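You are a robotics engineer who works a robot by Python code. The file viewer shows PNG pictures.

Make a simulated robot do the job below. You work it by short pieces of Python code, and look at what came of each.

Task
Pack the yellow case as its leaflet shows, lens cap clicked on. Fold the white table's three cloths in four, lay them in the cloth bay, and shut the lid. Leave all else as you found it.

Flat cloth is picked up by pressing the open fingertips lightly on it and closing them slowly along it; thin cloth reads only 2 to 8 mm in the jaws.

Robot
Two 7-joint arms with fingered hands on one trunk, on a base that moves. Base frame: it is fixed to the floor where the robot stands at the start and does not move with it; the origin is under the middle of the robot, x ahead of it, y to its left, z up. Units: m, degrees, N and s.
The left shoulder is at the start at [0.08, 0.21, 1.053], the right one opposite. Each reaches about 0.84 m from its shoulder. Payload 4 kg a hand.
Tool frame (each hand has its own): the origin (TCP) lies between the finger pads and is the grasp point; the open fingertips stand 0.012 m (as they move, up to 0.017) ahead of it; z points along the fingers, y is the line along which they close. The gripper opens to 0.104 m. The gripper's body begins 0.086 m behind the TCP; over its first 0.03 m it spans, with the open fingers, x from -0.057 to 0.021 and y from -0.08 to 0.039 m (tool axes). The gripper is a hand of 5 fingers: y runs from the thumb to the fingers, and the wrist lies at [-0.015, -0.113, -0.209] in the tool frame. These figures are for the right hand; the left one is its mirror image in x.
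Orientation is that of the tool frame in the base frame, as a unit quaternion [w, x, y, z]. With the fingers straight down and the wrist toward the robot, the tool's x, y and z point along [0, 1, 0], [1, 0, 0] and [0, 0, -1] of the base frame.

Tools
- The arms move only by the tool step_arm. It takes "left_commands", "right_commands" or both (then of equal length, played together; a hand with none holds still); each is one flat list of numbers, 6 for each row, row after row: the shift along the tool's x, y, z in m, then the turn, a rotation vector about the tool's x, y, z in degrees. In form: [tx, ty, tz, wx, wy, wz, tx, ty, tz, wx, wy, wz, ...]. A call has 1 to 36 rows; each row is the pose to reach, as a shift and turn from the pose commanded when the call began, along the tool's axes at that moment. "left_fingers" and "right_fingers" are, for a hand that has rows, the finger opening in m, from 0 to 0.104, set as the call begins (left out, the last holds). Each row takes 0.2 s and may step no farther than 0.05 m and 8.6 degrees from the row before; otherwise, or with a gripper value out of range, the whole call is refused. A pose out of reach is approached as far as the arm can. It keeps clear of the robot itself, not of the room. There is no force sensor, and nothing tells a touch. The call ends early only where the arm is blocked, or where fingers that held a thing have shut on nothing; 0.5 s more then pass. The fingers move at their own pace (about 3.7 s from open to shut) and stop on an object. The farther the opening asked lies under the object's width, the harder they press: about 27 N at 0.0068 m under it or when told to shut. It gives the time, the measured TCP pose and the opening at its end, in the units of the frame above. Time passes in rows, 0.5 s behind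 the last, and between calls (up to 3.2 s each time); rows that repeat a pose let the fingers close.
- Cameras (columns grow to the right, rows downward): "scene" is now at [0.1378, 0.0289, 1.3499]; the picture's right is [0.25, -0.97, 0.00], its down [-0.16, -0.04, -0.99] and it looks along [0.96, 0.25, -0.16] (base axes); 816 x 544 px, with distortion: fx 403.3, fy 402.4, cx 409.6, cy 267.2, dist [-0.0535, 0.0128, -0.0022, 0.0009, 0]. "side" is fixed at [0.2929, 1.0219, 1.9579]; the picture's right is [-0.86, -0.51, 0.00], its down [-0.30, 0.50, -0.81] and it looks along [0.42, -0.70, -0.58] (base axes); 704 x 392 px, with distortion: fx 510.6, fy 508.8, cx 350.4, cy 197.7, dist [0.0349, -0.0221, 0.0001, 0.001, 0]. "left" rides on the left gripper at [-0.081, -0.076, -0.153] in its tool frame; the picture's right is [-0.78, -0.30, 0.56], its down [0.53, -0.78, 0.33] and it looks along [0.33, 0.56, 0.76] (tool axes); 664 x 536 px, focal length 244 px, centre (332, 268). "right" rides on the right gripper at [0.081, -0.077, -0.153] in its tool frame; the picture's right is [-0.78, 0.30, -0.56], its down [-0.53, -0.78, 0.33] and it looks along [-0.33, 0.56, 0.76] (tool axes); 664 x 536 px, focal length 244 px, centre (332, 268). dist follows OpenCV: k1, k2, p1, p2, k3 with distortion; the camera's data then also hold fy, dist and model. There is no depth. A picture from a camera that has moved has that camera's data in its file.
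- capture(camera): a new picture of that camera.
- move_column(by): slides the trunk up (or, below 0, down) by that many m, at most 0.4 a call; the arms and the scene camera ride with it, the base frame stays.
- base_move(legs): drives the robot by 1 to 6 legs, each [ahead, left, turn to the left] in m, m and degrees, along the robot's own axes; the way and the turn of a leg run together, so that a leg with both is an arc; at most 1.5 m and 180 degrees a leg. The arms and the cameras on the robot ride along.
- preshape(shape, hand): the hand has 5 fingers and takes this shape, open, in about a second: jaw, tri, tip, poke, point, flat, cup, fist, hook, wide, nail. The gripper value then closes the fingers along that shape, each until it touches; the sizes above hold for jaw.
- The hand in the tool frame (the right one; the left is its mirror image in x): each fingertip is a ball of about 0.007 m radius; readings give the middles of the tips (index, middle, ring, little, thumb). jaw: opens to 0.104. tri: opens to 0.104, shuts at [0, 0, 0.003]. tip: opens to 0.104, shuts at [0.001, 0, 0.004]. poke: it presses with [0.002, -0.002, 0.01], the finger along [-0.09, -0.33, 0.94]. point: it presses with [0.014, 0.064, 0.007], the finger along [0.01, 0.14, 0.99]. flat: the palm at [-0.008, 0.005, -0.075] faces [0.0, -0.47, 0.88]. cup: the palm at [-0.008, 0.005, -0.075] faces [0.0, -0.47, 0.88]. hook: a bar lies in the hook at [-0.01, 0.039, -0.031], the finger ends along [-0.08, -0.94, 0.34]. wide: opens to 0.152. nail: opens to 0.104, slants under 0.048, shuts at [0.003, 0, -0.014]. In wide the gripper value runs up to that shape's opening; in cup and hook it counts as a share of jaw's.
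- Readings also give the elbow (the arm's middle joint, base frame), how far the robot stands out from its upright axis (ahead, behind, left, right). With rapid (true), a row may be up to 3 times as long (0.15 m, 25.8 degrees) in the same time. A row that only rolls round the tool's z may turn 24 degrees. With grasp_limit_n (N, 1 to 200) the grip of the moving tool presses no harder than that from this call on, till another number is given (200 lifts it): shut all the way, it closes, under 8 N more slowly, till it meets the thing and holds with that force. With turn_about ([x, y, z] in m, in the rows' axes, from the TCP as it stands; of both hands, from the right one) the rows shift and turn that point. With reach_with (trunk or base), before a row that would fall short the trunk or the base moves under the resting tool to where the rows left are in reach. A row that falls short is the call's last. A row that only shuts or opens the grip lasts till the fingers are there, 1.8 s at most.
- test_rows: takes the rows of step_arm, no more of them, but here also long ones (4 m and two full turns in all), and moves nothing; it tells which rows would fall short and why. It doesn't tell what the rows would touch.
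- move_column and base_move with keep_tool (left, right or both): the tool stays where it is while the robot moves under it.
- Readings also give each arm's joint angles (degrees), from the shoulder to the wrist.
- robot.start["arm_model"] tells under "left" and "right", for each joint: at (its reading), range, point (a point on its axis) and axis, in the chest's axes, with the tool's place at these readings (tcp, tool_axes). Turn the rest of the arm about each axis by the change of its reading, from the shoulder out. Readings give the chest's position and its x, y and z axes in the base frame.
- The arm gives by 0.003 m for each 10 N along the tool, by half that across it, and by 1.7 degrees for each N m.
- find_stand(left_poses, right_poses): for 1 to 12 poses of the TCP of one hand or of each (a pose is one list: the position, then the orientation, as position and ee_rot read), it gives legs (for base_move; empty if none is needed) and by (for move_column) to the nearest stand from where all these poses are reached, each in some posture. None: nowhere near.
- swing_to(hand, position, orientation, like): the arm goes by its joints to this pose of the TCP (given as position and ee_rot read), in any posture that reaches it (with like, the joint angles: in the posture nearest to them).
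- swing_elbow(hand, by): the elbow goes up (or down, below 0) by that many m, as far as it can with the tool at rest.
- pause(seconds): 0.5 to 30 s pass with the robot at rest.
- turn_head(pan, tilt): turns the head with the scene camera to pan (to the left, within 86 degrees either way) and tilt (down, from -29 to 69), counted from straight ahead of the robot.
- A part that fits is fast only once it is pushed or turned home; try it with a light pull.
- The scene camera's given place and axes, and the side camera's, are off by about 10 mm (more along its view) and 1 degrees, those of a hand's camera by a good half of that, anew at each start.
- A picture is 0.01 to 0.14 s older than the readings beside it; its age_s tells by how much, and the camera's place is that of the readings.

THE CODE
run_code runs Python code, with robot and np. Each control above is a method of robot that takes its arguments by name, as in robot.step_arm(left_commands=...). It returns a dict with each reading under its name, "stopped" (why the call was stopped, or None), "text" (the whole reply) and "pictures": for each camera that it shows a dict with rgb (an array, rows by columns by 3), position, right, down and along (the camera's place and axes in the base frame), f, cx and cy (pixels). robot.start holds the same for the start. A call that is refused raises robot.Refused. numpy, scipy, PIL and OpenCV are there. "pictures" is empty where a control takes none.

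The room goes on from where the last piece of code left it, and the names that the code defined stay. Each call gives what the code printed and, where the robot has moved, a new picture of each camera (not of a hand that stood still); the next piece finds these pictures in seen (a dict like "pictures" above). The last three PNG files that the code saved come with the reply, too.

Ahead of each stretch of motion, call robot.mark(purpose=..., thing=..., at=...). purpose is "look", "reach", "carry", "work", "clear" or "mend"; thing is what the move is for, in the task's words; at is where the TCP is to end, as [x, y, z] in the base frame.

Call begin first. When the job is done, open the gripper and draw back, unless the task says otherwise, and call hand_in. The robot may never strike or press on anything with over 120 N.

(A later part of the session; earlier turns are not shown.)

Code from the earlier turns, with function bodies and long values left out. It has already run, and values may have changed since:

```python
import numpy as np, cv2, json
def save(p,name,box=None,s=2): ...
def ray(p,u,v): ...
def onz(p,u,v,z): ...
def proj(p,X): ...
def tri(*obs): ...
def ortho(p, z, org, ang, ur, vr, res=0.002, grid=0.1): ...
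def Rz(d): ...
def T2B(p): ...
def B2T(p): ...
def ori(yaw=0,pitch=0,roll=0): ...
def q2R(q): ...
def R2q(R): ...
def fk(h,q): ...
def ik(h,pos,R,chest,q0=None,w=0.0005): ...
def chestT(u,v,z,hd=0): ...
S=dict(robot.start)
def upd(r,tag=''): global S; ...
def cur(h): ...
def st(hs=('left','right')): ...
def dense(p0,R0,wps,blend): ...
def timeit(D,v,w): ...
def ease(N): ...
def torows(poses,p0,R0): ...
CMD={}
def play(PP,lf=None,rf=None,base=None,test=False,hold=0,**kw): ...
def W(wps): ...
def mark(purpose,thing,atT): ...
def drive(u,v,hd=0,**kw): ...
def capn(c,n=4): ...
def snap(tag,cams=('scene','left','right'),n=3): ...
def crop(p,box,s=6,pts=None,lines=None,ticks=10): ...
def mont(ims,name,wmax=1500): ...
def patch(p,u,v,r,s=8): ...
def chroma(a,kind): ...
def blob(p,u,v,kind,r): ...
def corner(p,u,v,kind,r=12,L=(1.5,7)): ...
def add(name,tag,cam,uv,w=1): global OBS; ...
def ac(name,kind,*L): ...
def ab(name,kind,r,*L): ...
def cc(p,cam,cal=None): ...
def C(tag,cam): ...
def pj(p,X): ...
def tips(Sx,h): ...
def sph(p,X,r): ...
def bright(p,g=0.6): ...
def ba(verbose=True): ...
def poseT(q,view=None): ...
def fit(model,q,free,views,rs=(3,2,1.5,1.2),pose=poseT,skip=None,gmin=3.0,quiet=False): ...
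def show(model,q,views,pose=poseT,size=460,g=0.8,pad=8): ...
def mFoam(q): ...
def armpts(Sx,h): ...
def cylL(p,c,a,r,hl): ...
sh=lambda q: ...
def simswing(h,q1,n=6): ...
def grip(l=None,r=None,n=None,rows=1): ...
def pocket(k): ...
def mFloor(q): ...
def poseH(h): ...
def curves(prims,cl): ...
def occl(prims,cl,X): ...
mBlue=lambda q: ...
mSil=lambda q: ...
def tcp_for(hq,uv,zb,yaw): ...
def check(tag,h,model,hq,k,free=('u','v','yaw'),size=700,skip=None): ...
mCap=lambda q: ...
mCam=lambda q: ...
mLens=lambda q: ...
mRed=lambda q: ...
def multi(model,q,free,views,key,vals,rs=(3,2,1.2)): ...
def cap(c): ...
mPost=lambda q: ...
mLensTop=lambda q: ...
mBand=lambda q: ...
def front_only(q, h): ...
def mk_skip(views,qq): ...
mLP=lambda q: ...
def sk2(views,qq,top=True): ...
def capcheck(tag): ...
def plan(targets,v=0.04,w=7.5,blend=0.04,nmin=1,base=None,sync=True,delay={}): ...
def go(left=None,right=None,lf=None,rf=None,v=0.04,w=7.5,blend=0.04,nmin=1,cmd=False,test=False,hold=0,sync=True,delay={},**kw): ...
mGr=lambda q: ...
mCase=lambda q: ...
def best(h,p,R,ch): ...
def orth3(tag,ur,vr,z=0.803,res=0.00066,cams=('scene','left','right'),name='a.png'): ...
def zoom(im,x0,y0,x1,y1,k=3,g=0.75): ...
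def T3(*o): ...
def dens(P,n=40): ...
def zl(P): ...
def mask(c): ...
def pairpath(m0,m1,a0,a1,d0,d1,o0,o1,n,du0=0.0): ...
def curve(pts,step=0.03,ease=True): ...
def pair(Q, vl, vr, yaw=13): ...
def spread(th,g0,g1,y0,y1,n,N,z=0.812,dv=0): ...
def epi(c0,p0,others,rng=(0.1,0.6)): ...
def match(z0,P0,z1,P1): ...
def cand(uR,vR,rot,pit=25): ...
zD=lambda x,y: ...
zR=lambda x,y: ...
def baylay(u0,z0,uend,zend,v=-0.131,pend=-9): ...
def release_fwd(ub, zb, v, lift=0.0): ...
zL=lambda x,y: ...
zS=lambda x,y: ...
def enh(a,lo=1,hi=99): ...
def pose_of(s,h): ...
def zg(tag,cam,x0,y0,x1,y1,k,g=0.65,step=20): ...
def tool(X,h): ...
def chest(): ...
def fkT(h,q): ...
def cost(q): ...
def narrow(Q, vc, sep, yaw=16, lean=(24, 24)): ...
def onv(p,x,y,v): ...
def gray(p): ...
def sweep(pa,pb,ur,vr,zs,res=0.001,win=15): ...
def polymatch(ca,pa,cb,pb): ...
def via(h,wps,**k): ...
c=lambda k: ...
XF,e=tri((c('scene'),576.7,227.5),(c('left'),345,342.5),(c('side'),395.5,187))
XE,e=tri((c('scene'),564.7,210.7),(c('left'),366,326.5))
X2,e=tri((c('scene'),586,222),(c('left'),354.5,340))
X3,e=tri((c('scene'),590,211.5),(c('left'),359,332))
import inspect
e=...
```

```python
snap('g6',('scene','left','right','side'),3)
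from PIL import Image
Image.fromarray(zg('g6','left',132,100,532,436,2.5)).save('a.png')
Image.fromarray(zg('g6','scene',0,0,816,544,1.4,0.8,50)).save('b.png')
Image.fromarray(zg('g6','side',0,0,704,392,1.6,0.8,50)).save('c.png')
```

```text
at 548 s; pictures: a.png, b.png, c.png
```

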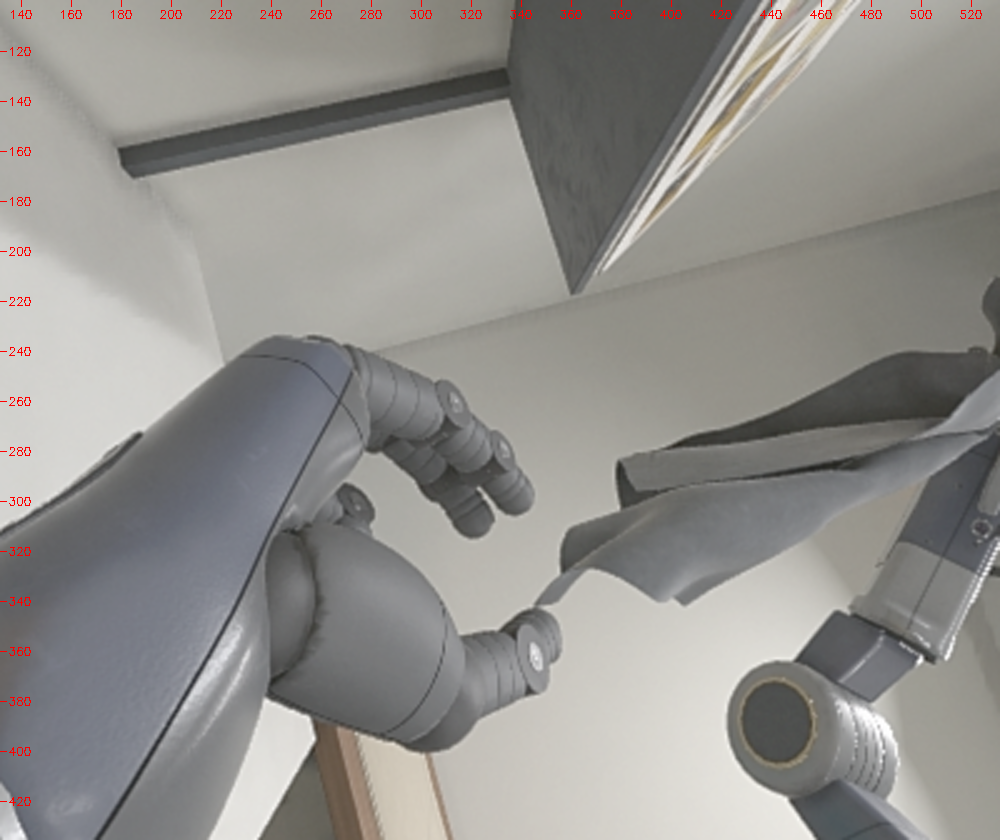

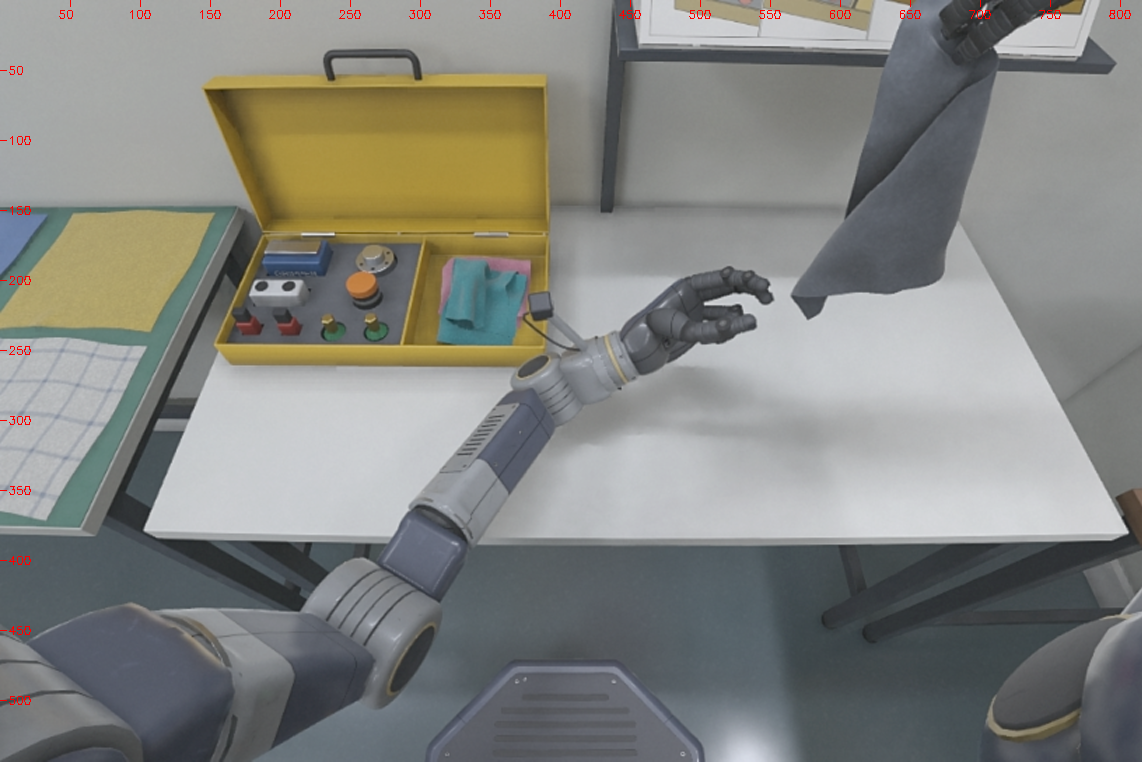

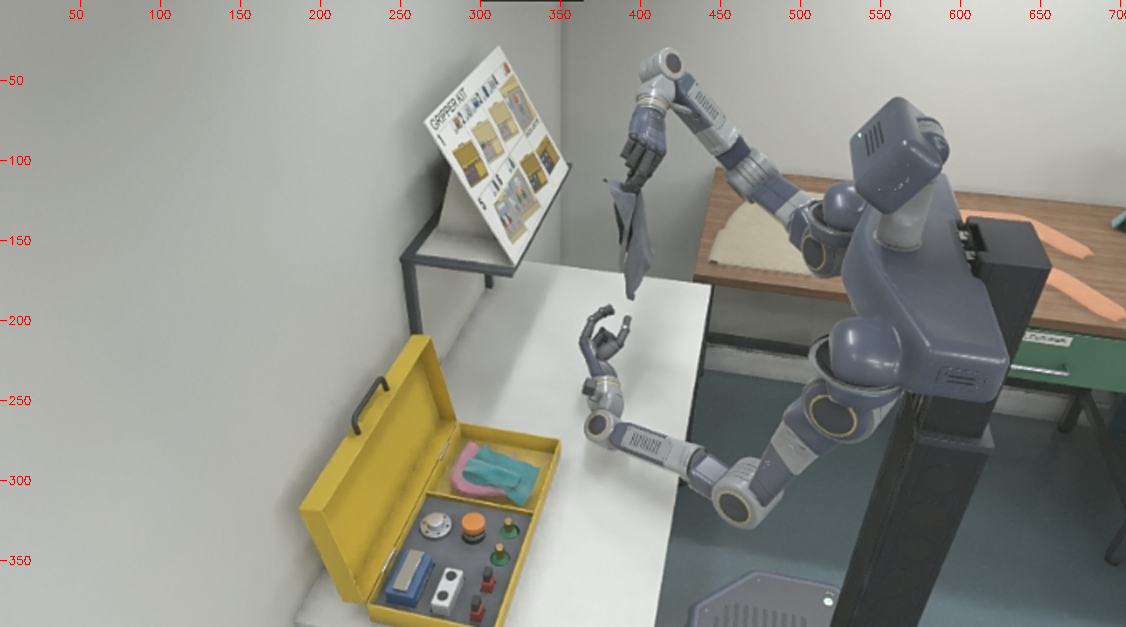

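```python
p,R=cur('left')
tgt=B2T(p+R@np.array([0.004,0.002,0.053]))
print(tgt)
mark('reach','grey cloth corner',tgt)
go(left=[(tuple(tgt),R)],v=0.02)
snap('g7',('scene','left','right','side'),3)
a=zg('g7','left',270,230,450,390,4)
b=zg('g7','scene',500,130,680,290,4,0.7)
Image.fromarray(np.hstack([a,b])).save('a.png')
st()
```

```text
[ 0.7608 -0.4775  1.0281]
t 549.4 base T [ 0.3105 -0.2536] 0.1 chest z 1.2032 head [-0.1, 56.0]
left [ 0.7599 -0.4775  1.0281] y [ 0.883 -0.469  0.001] z [-0.398 -0.749  0.53 ] gap 0.0291 tri q [-32.6, 26.7, -2.1, 55.6, 130.9, -52.7, -12.4] elb [ 0.488 -0.105  0.926]
right [ 0.7802 -0.5011  1.261 ] y [-0.415  0.892  0.178] z [ 0.391  0.352 -0.85 ] gap 0.0 tri q [54.7, 93.5, -40.9, 68.3, 128.4, -107.3, -82.3] elb [ 0.556 -0.715  1.206]
at 549 s; pictures: scene, left, side, a.png
```

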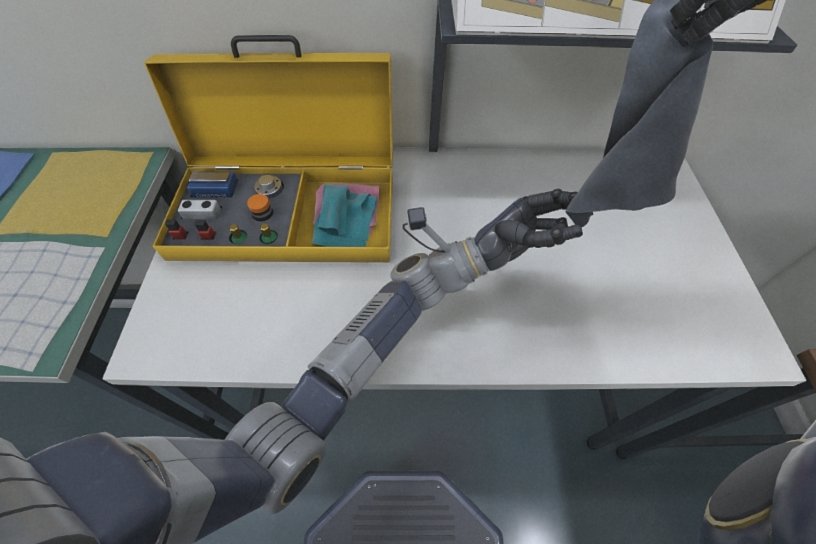

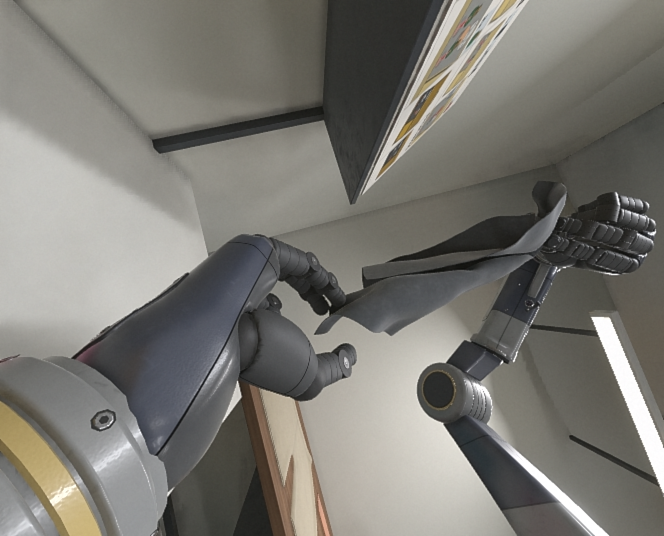

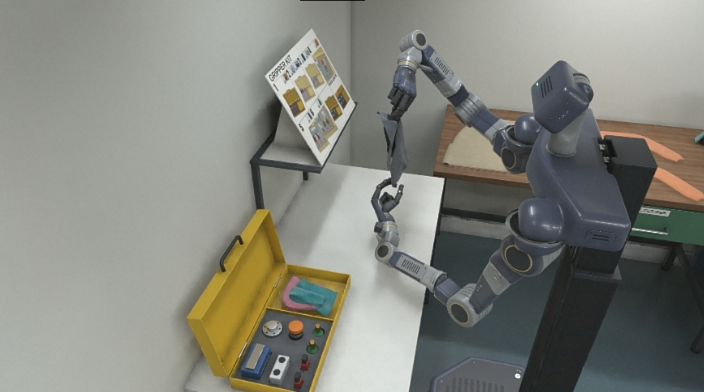

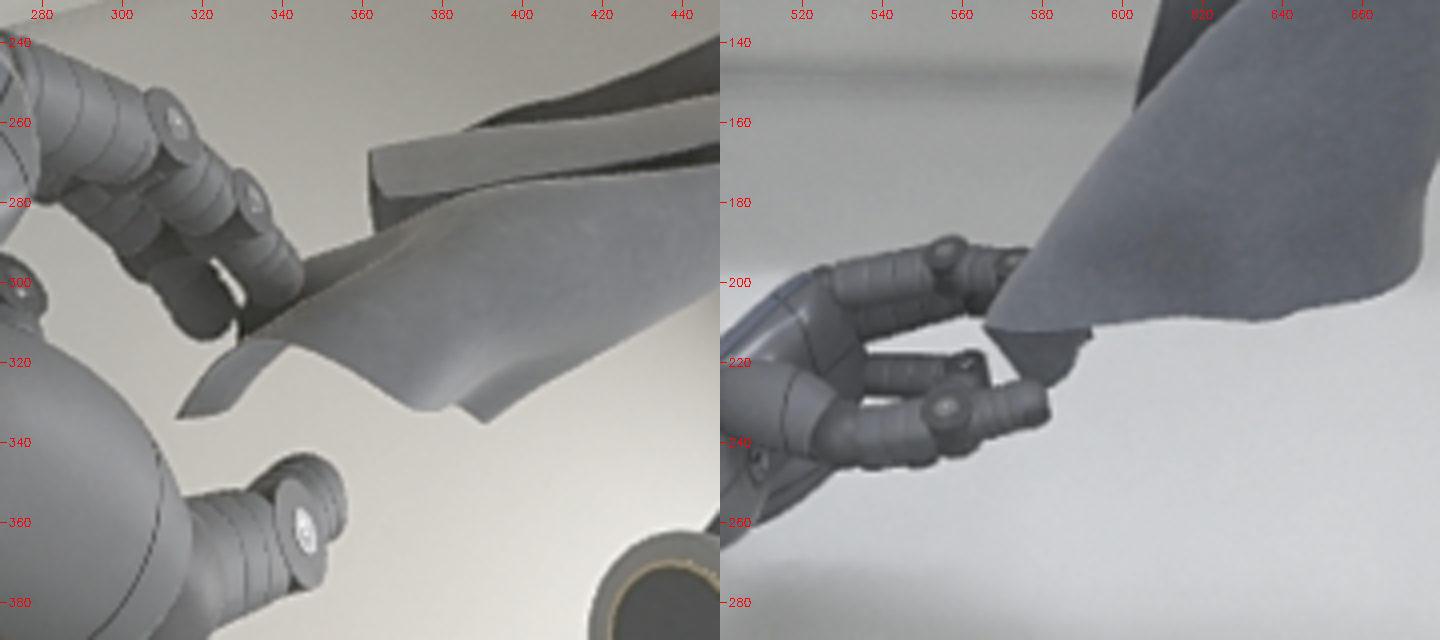

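```python
L=C('g7','left');Sc=C('g7','scene')
for nm,a,b in (('F?',(314,334),(581,227)),('F/E',(314,334),(566,211)),('E?',(329,316),(566,211)),('E2',(329,316),(581,227)),('x',(326,332),(592,213))):
    X,e=tri((L,*a),(Sc,*b)); print(nm,B2T(X),e,tool(X,'left'))
print(pj(L,cur('left')[0]),pj(Sc,cur('left')[0]))
print(S['left_fingertips'])
```

```text
F? [ 0.7565 -0.4872  1.0122] [0.0002, 0.0002] [0.0189 0.0015 0.0002]
F/E [ 0.7658 -0.4652  1.0192] [0.0094, 0.0094] [ 0.0003 -0.0006 -0.0163]
E? [ 0.7691 -0.4647  1.0273] [0.0015, 0.0015] [-0.0076  0.0021 -0.0137]
E2 [ 0.76   -0.4853  1.0218] [0.0086, 0.0086] [0.009  0.0037 0.0024]
x [ 0.7592 -0.4961  1.0268] [0.0071, 0.0071] [0.01   0.008  0.0135]
[[333.0765 324.7088]] [[577.3351 217.2016]]
[[-0.0079, 0.0211, 0.0042], [0.0089, 0.022, 0.0039], [0.0242, -0.0069, -0.0551], [0.0369, -0.0076, -0.0617], [-0.0005, -0.0216, 0.0033]]
at 549 s; pictures: none, as the robot has not moved
```

```python
snap('g8',('scene','left','right'),6)
a=zg('g8','left',300,270,400,360,8,0.6,10)
b=zg('g8','scene',545,170,625,260,8,0.55,10)
Image.fromarray(np.hstack([a,b])).save('a.png')
Image.fromarray(zg('g8','right',132,100,532,436,2.5)).save('b.png')
```

```text
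at 549 s; pictures: a.png, b.png
```

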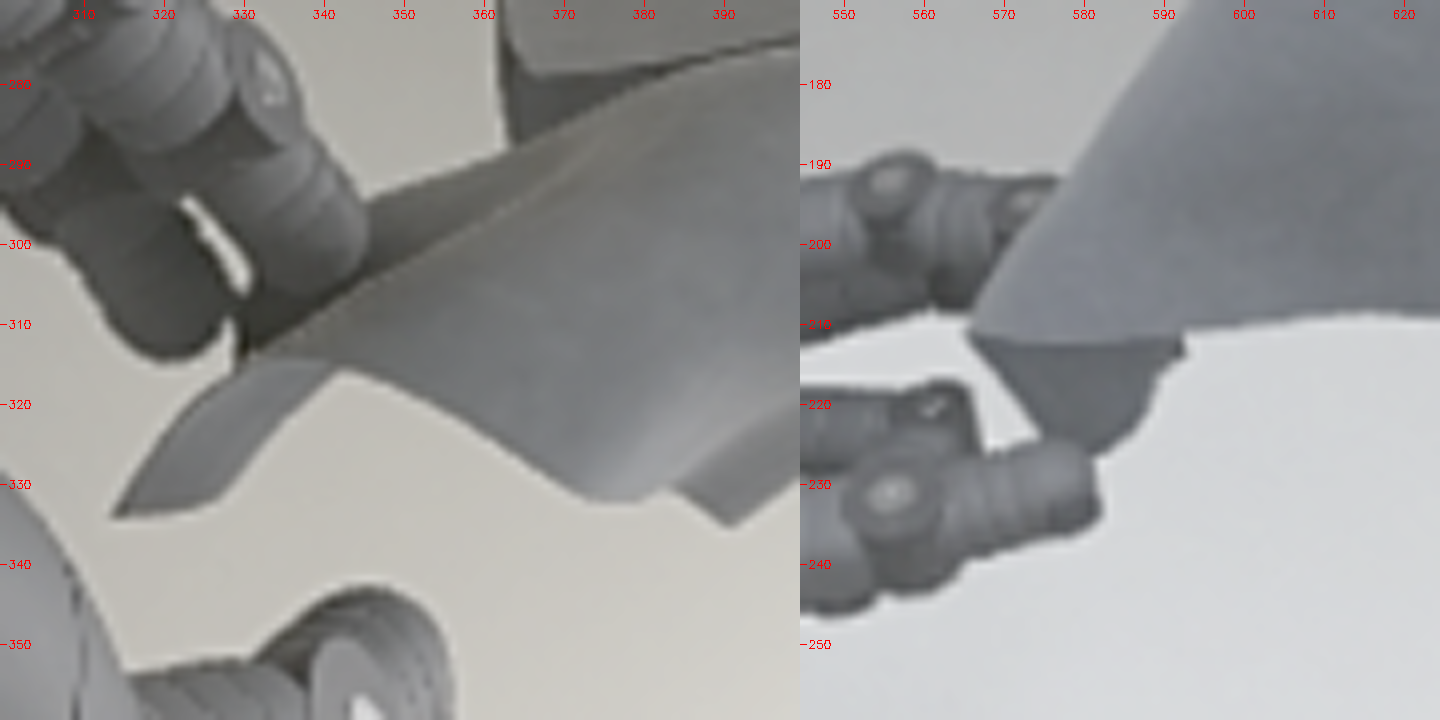

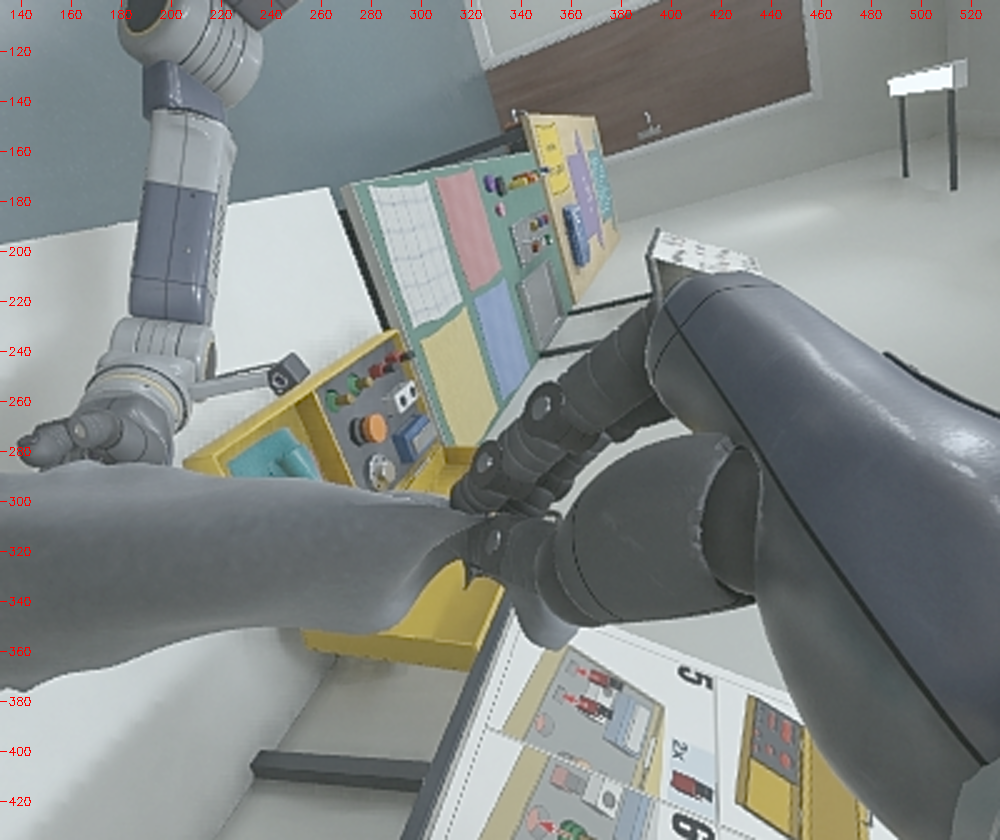

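```python
L=C('g8','left');Sc=C('g8','scene')
rimS=[(566,211),(570,212),(575,212.3),(580,212),(586,211.7),(592,211),(600,210),(610,209),(620,209),(640,210),(660,207),(672,202)]
for px in [(334,314.6),(338,314.4),(343,315.6),(348,317),(355,320.5),(362,324.5),(370,330)]:
    best=None
    for a,b in zip(rimS[:-1],rimS[1:]):
        for t in np.linspace(0,1,11):
            q=np.array(a)*(1-t)+np.array(b)*t
            X,e=tri((L,*px),(Sc,*q))
            if best is None or e[0]<best[0]: best=(e[0],q,X)
    print(px,best[0],best[1],tool(best[2],'left'))
```

```text
(334, 314.6) 0.0 [568.  211.5] [-0.0089  0.0017 -0.0105]
(338, 314.4) 0.0 [594.4 210.7] [0.0022 0.0139 0.0177]
(343, 315.6) 0.0 [601.  209.9] [0.0018 0.0145 0.0258]
(348, 317) 0.0 [607.  209.3] [0.0011 0.0143 0.0332]
(355, 320.5) 0.0 [606.  209.4] [-0.0037  0.0084  0.034 ]
(362, 324.5) 0.0 [603.  209.7] [-0.0091  0.0018  0.0328]
(370, 330) 0.0 [594.4 210.7] [-0.0164 -0.0081  0.0262]
at 549 s; pictures: none, as the robot has not moved
```

```python
p,R=CMD['left']
tgt=B2T(p+R@np.array([0.003,0.001,0.0]))
mark('reach','grey cloth corner',tgt)
go(left=[(tuple(tgt),R)],cmd=True,lf=0.0,hold=5,grasp_limit_n=15)
snap('g9',('scene','left','right'),4)
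a=zg('g9','left',290,270,400,360,7,0.6,10)
b=zg('g9','scene',540,170,630,260,7,0.55,10)
Image.fromarray(np.hstack([a,b])).save('a.png')
st(); print(S['left_fingertips'])
```

```text
t 551.0 base T [ 0.3105 -0.2536] 0.1 chest z 1.2032 head [-0.1, 56.0]
left [ 0.7602 -0.4796  1.0253] y [ 0.883 -0.47  -0.003] z [-0.397 -0.749  0.531] gap 0.0 tri q [-33.0, 27.0, -1.9, 54.6, 131.2, -52.9, -13.1] elb [ 0.489 -0.106  0.927]
right [ 0.7802 -0.5011  1.2611] y [-0.415  0.892  0.178] z [ 0.391  0.352 -0.85 ] gap 0.0 tri q [54.7, 93.5, -40.9, 68.3, 128.4, -107.3, -82.3] elb [ 0.556 -0.715  1.206]
[[-0.0094, 0.0019, 0.0042], [0.0083, 0.0024, 0.0053], [0.0242, -0.0069, -0.0551], [0.0369, -0.0076, -0.0617], [0.0006, -0.0112, 0.0041]]
at 552 s; pictures: scene, left, side, a.png
```

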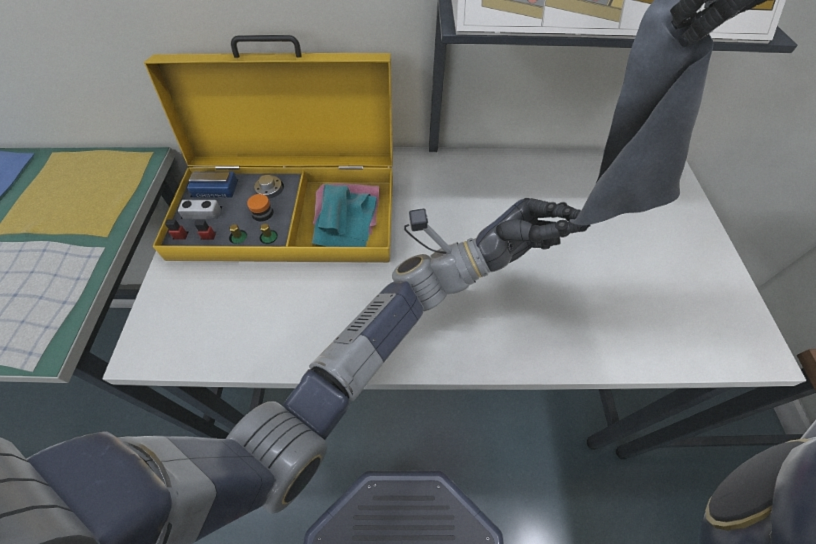

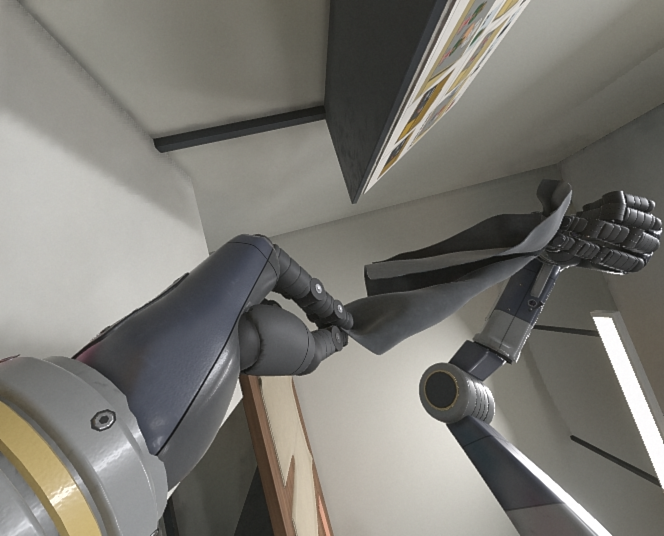

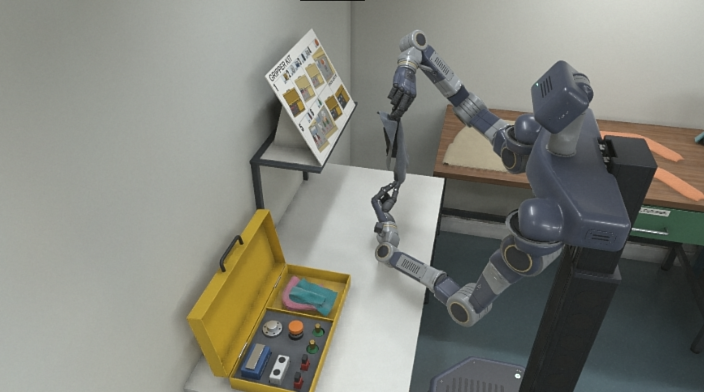

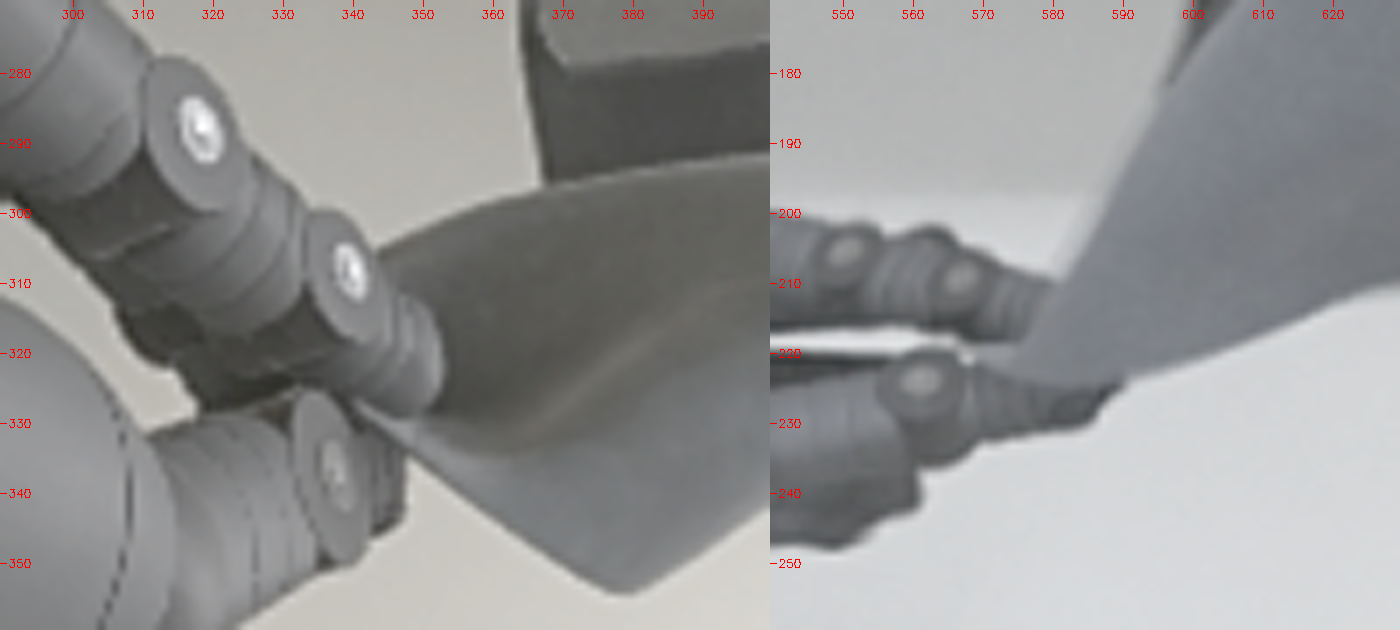

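```python
LW=[((0.775,-0.405,1.065),ori(-24,3,-85)),((0.785,-0.37,1.125),ori(-18,7,-45)),((0.79,-0.375,1.165),ori(-12,10,-10))]
RW=[((0.785,-0.56,1.21),ori(85,10,-10)),((0.79,-0.58,1.135),ori(50,10,20)),((0.79,-0.55,1.065),ori(20,5,55))]
via('left',LW); via('right',RW)
PP=plan({'left':W(LW),'right':W(RW)},0.035,7.5)
print(len(PP['left']),[round(float(np.linalg.norm(a[0]-b[0])),3) for a,b in zip(PP['left'],PP['right'])])
r=play(PP,test=True)
```

```text
left every row is in reach
right every row is in reach
17 [0.23, 0.217, 0.209, 0.205, 0.202, 0.199, 0.198, 0.197, 0.197, 0.199, 0.199, 0.199, 0.198, 0.197, 0.198, 0.2, 0.202]
17 rows; every row is in reach
left fingertips at the last pose, as now bent (base frame): [[0.865, -0.139, 1.163], [0.865, -0.124, 1.16], [0.845, -0.098, 1.222], [0.844, -0.086, 1.225], [0.858, -0.131, 1.161]]
right fingertips at the last pose, as now bent (base frame): [[0.91, -0.293, 1.071], [0.919, -0.298, 1.057], [0.951, -0.359, 1.082], [0.956, -0.367, 1.075], [0.908, -0.303, 1.062]]
at 552 s; pictures: scene, side
```

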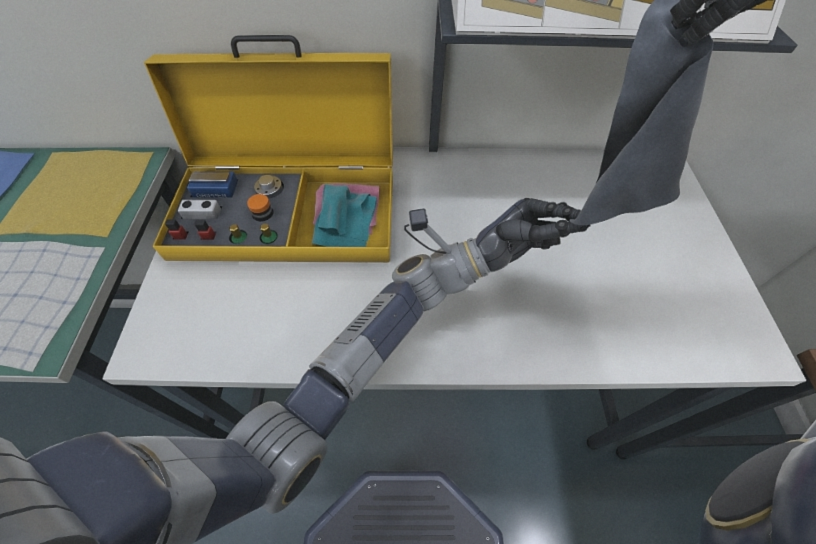

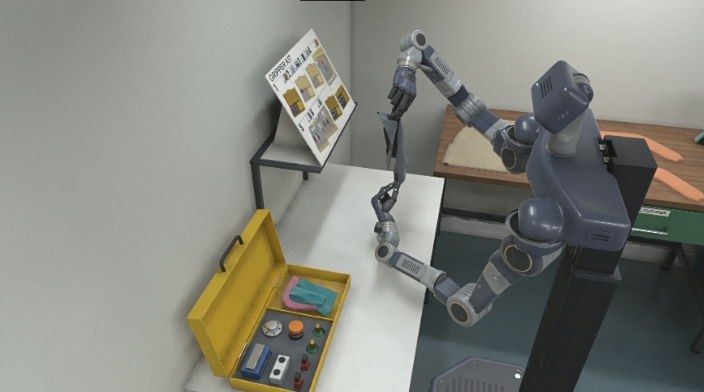

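```python
mark('work','grey cloth: turn it over to hang by its corner',(0.79,-0.375,1.165))
r=play(PP)
snap('g10',('scene','left','right','side'),3)
st()
Image.fromarray(zg('g10','scene',400,0,760,300,3,0.7)).save('a.png')
```

```text
t 556.2 base T [ 0.3105 -0.2536] 0.1 chest z 1.2018 head [-0.1, 56.0]
left [ 0.7905 -0.3746  1.1656] y [ 0.963 -0.204  0.177] z [ 0.135 -0.204 -0.97 ] gap 0.0 tri q [-12.2, 78.2, -42.8, 91.4, 27.6, -107.0, 55.4] elb [ 0.677 -0.089  1.126]
right [ 0.7899 -0.5501  1.0653] y [0.935 0.344 0.088] z [-0.235  0.786 -0.572] gap 0.0 tri q [74.9, 67.5, -66.3, 74.2, 123.8, -82.5, -7.4] elb [ 0.447 -0.731  1.079]
at 557 s; pictures: scene, right, left, side, a.png
```

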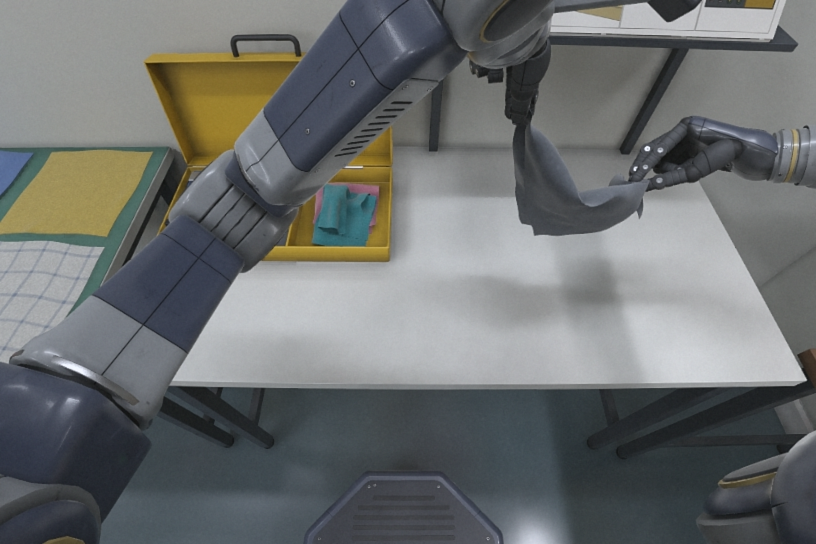

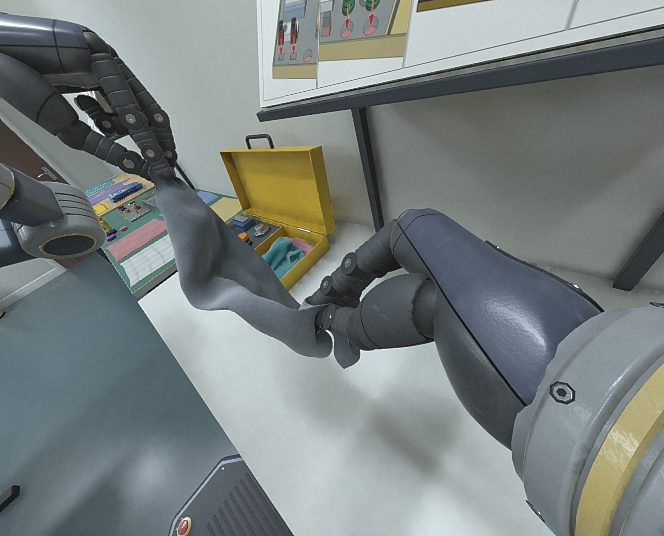

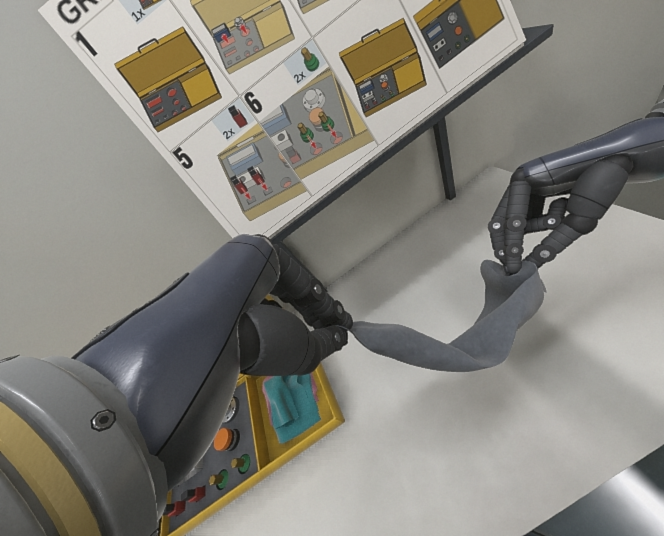

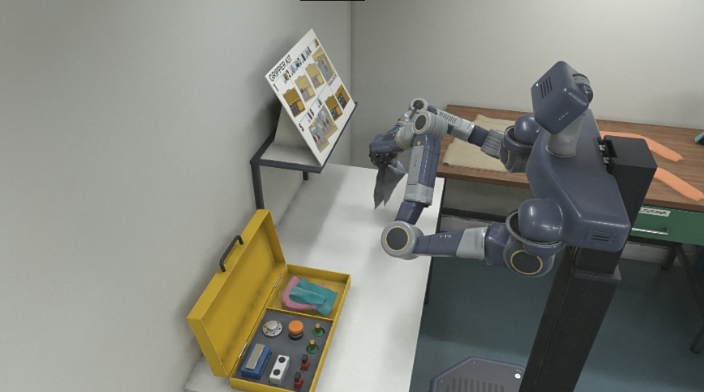

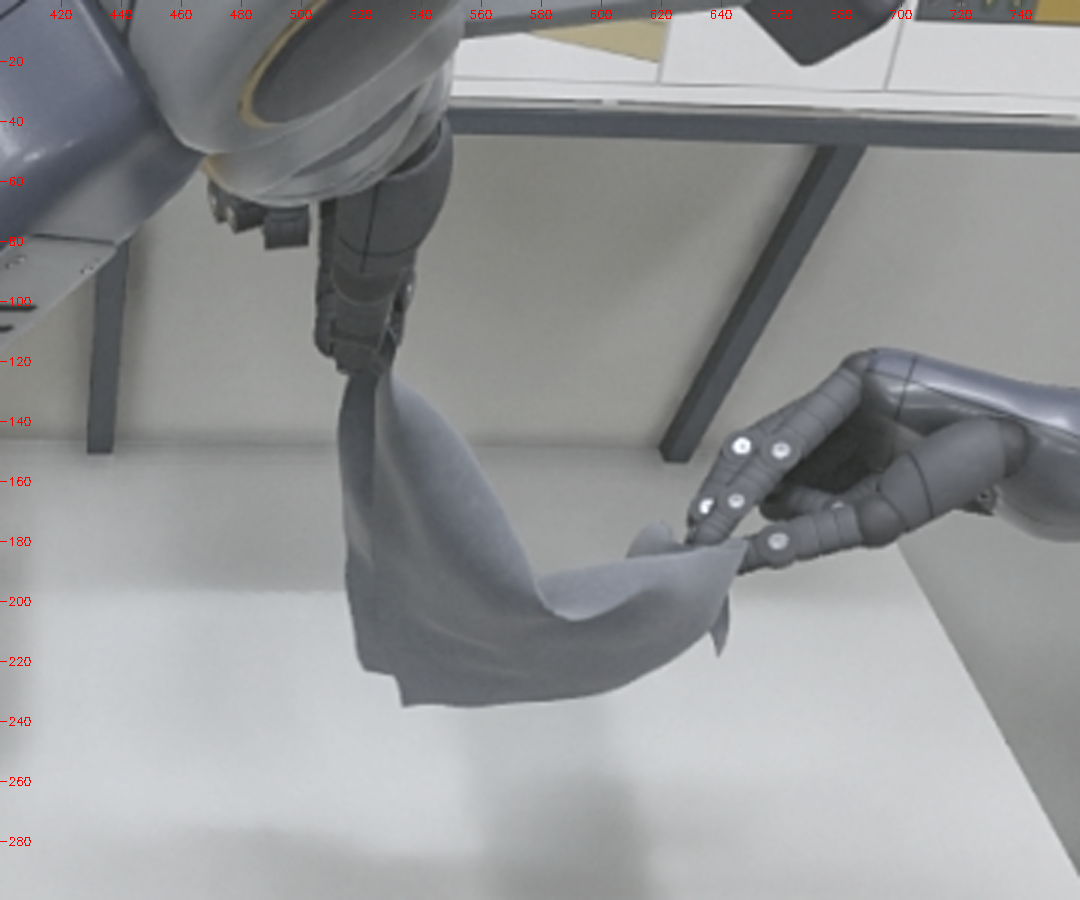

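```python
mark('clear','grey cloth: right hand lets go',(0.785,-0.565,1.02))
R0=CMD['right'][1]
PP=plan({'right':W([((0.785,-0.565,1.02),ori(15,3,72))])},0.02,5,delay={'right':3},base={'right':CMD['right']})
r=play(PP,rf=0.035,base={'right':CMD['right']})
snap('g11',('scene','left','right','side'),3)
st()
Image.fromarray(zg('g11','scene',420,60,700,340,3.5,0.7)).save('a.png')
```

```text
t 559.6 base T [ 0.3105 -0.2536] 0.1 chest z 1.2034 head [-0.1, 56.0]
left [ 0.7902 -0.3748  1.1656] y [ 0.962 -0.207  0.177] z [ 0.134 -0.207 -0.969] gap 0.0 tri q [-12.1, 77.9, -42.9, 91.5, 27.5, -106.8, 55.5] elb [ 0.676 -0.089  1.126]
right [ 0.7852 -0.5652  1.0207] y [0.963 0.264 0.054] z [-0.235  0.922 -0.309] gap 0.0354 tri q [75.8, 57.8, -67.8, 64.4, 129.0, -85.9, -9.5] elb [ 0.437 -0.709  1.037]
at 562 s; pictures: scene, right, side, a.png
```

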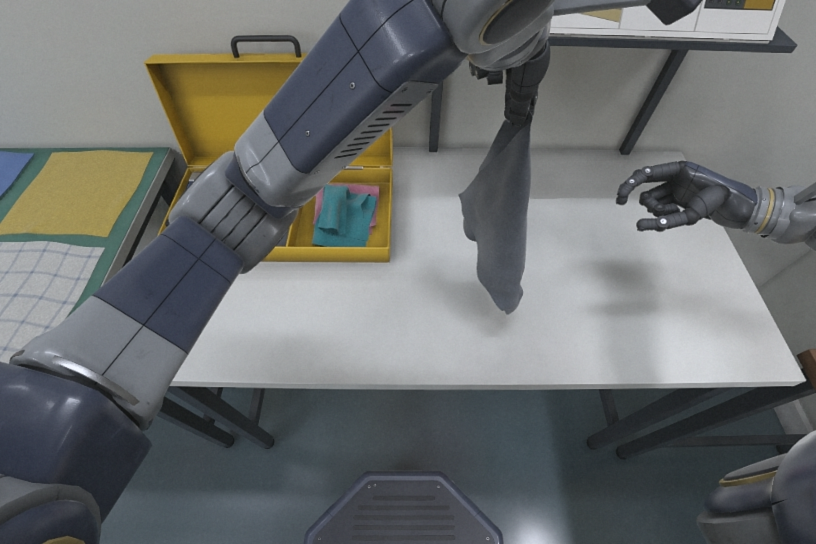

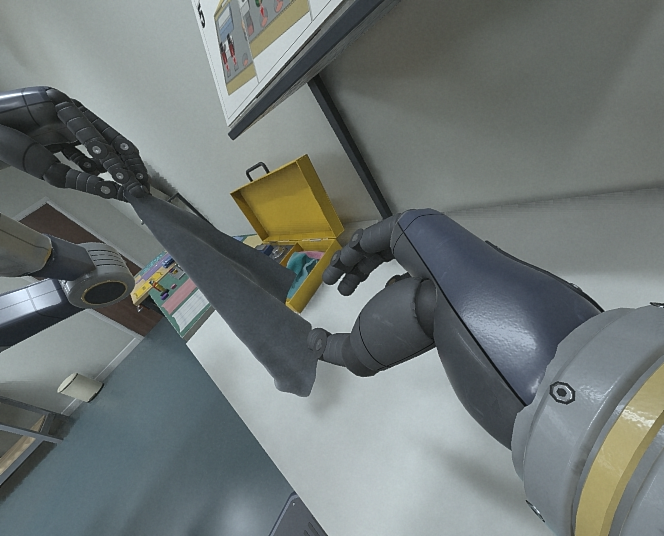

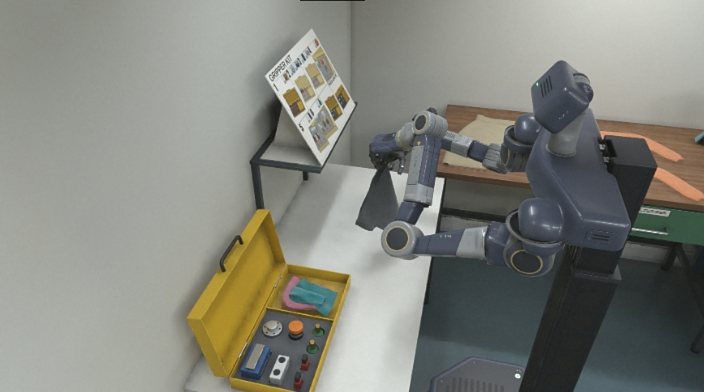

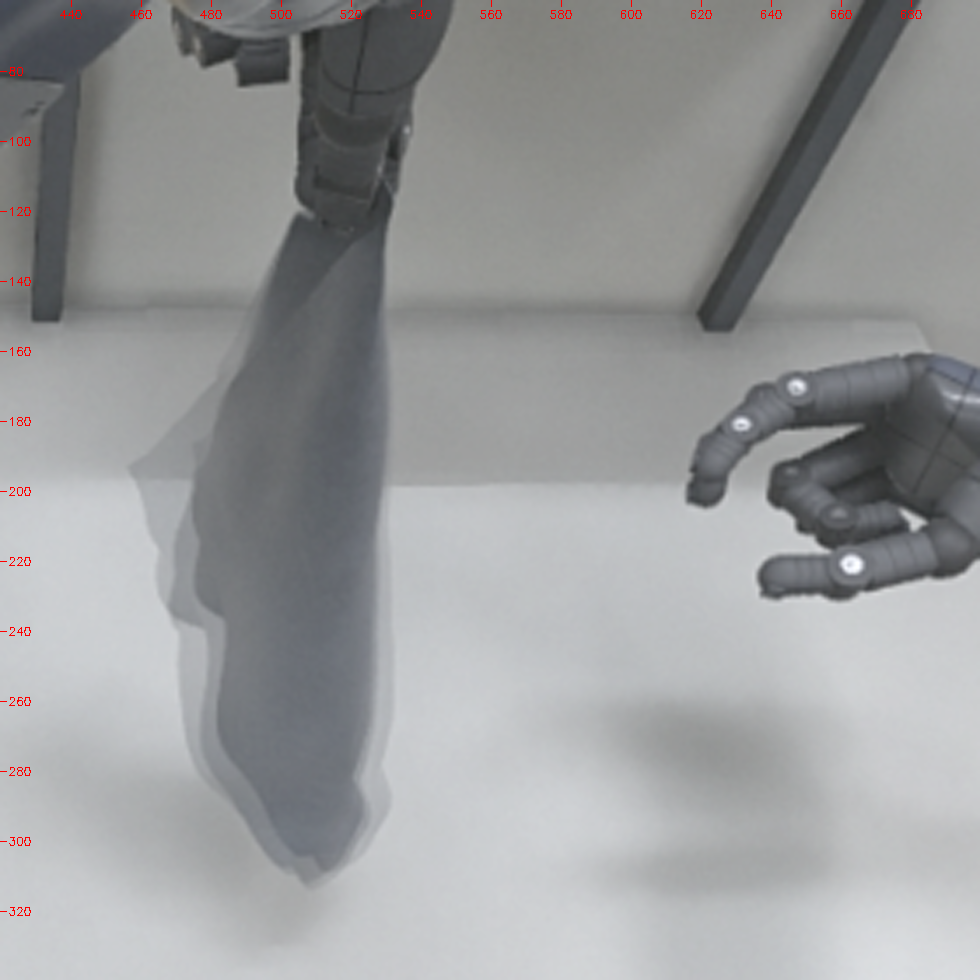

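```python
snap('g12',('scene','left','right','side'),1)
snap('g13',('scene','left','right','side'),1)
a=zg('g12','scene',440,90,580,330,3.5,0.6); b=zg('g13','scene',440,90,580,330,3.5,0.6)
Image.fromarray(np.hstack([a,b])).save('a.png')
Image.fromarray(zg('g13','left',300,200,560,460,3.5,0.6)).save('b.png')
a=zg('g13','right',110,160,370,420,3,0.6); b=zg('g13','side',330,130,430,260,6,0.6)
Image.fromarray(np.hstack([a,b])).save('c.png')
```

```text
at 564 s; pictures: a.png, b.png, c.png
```

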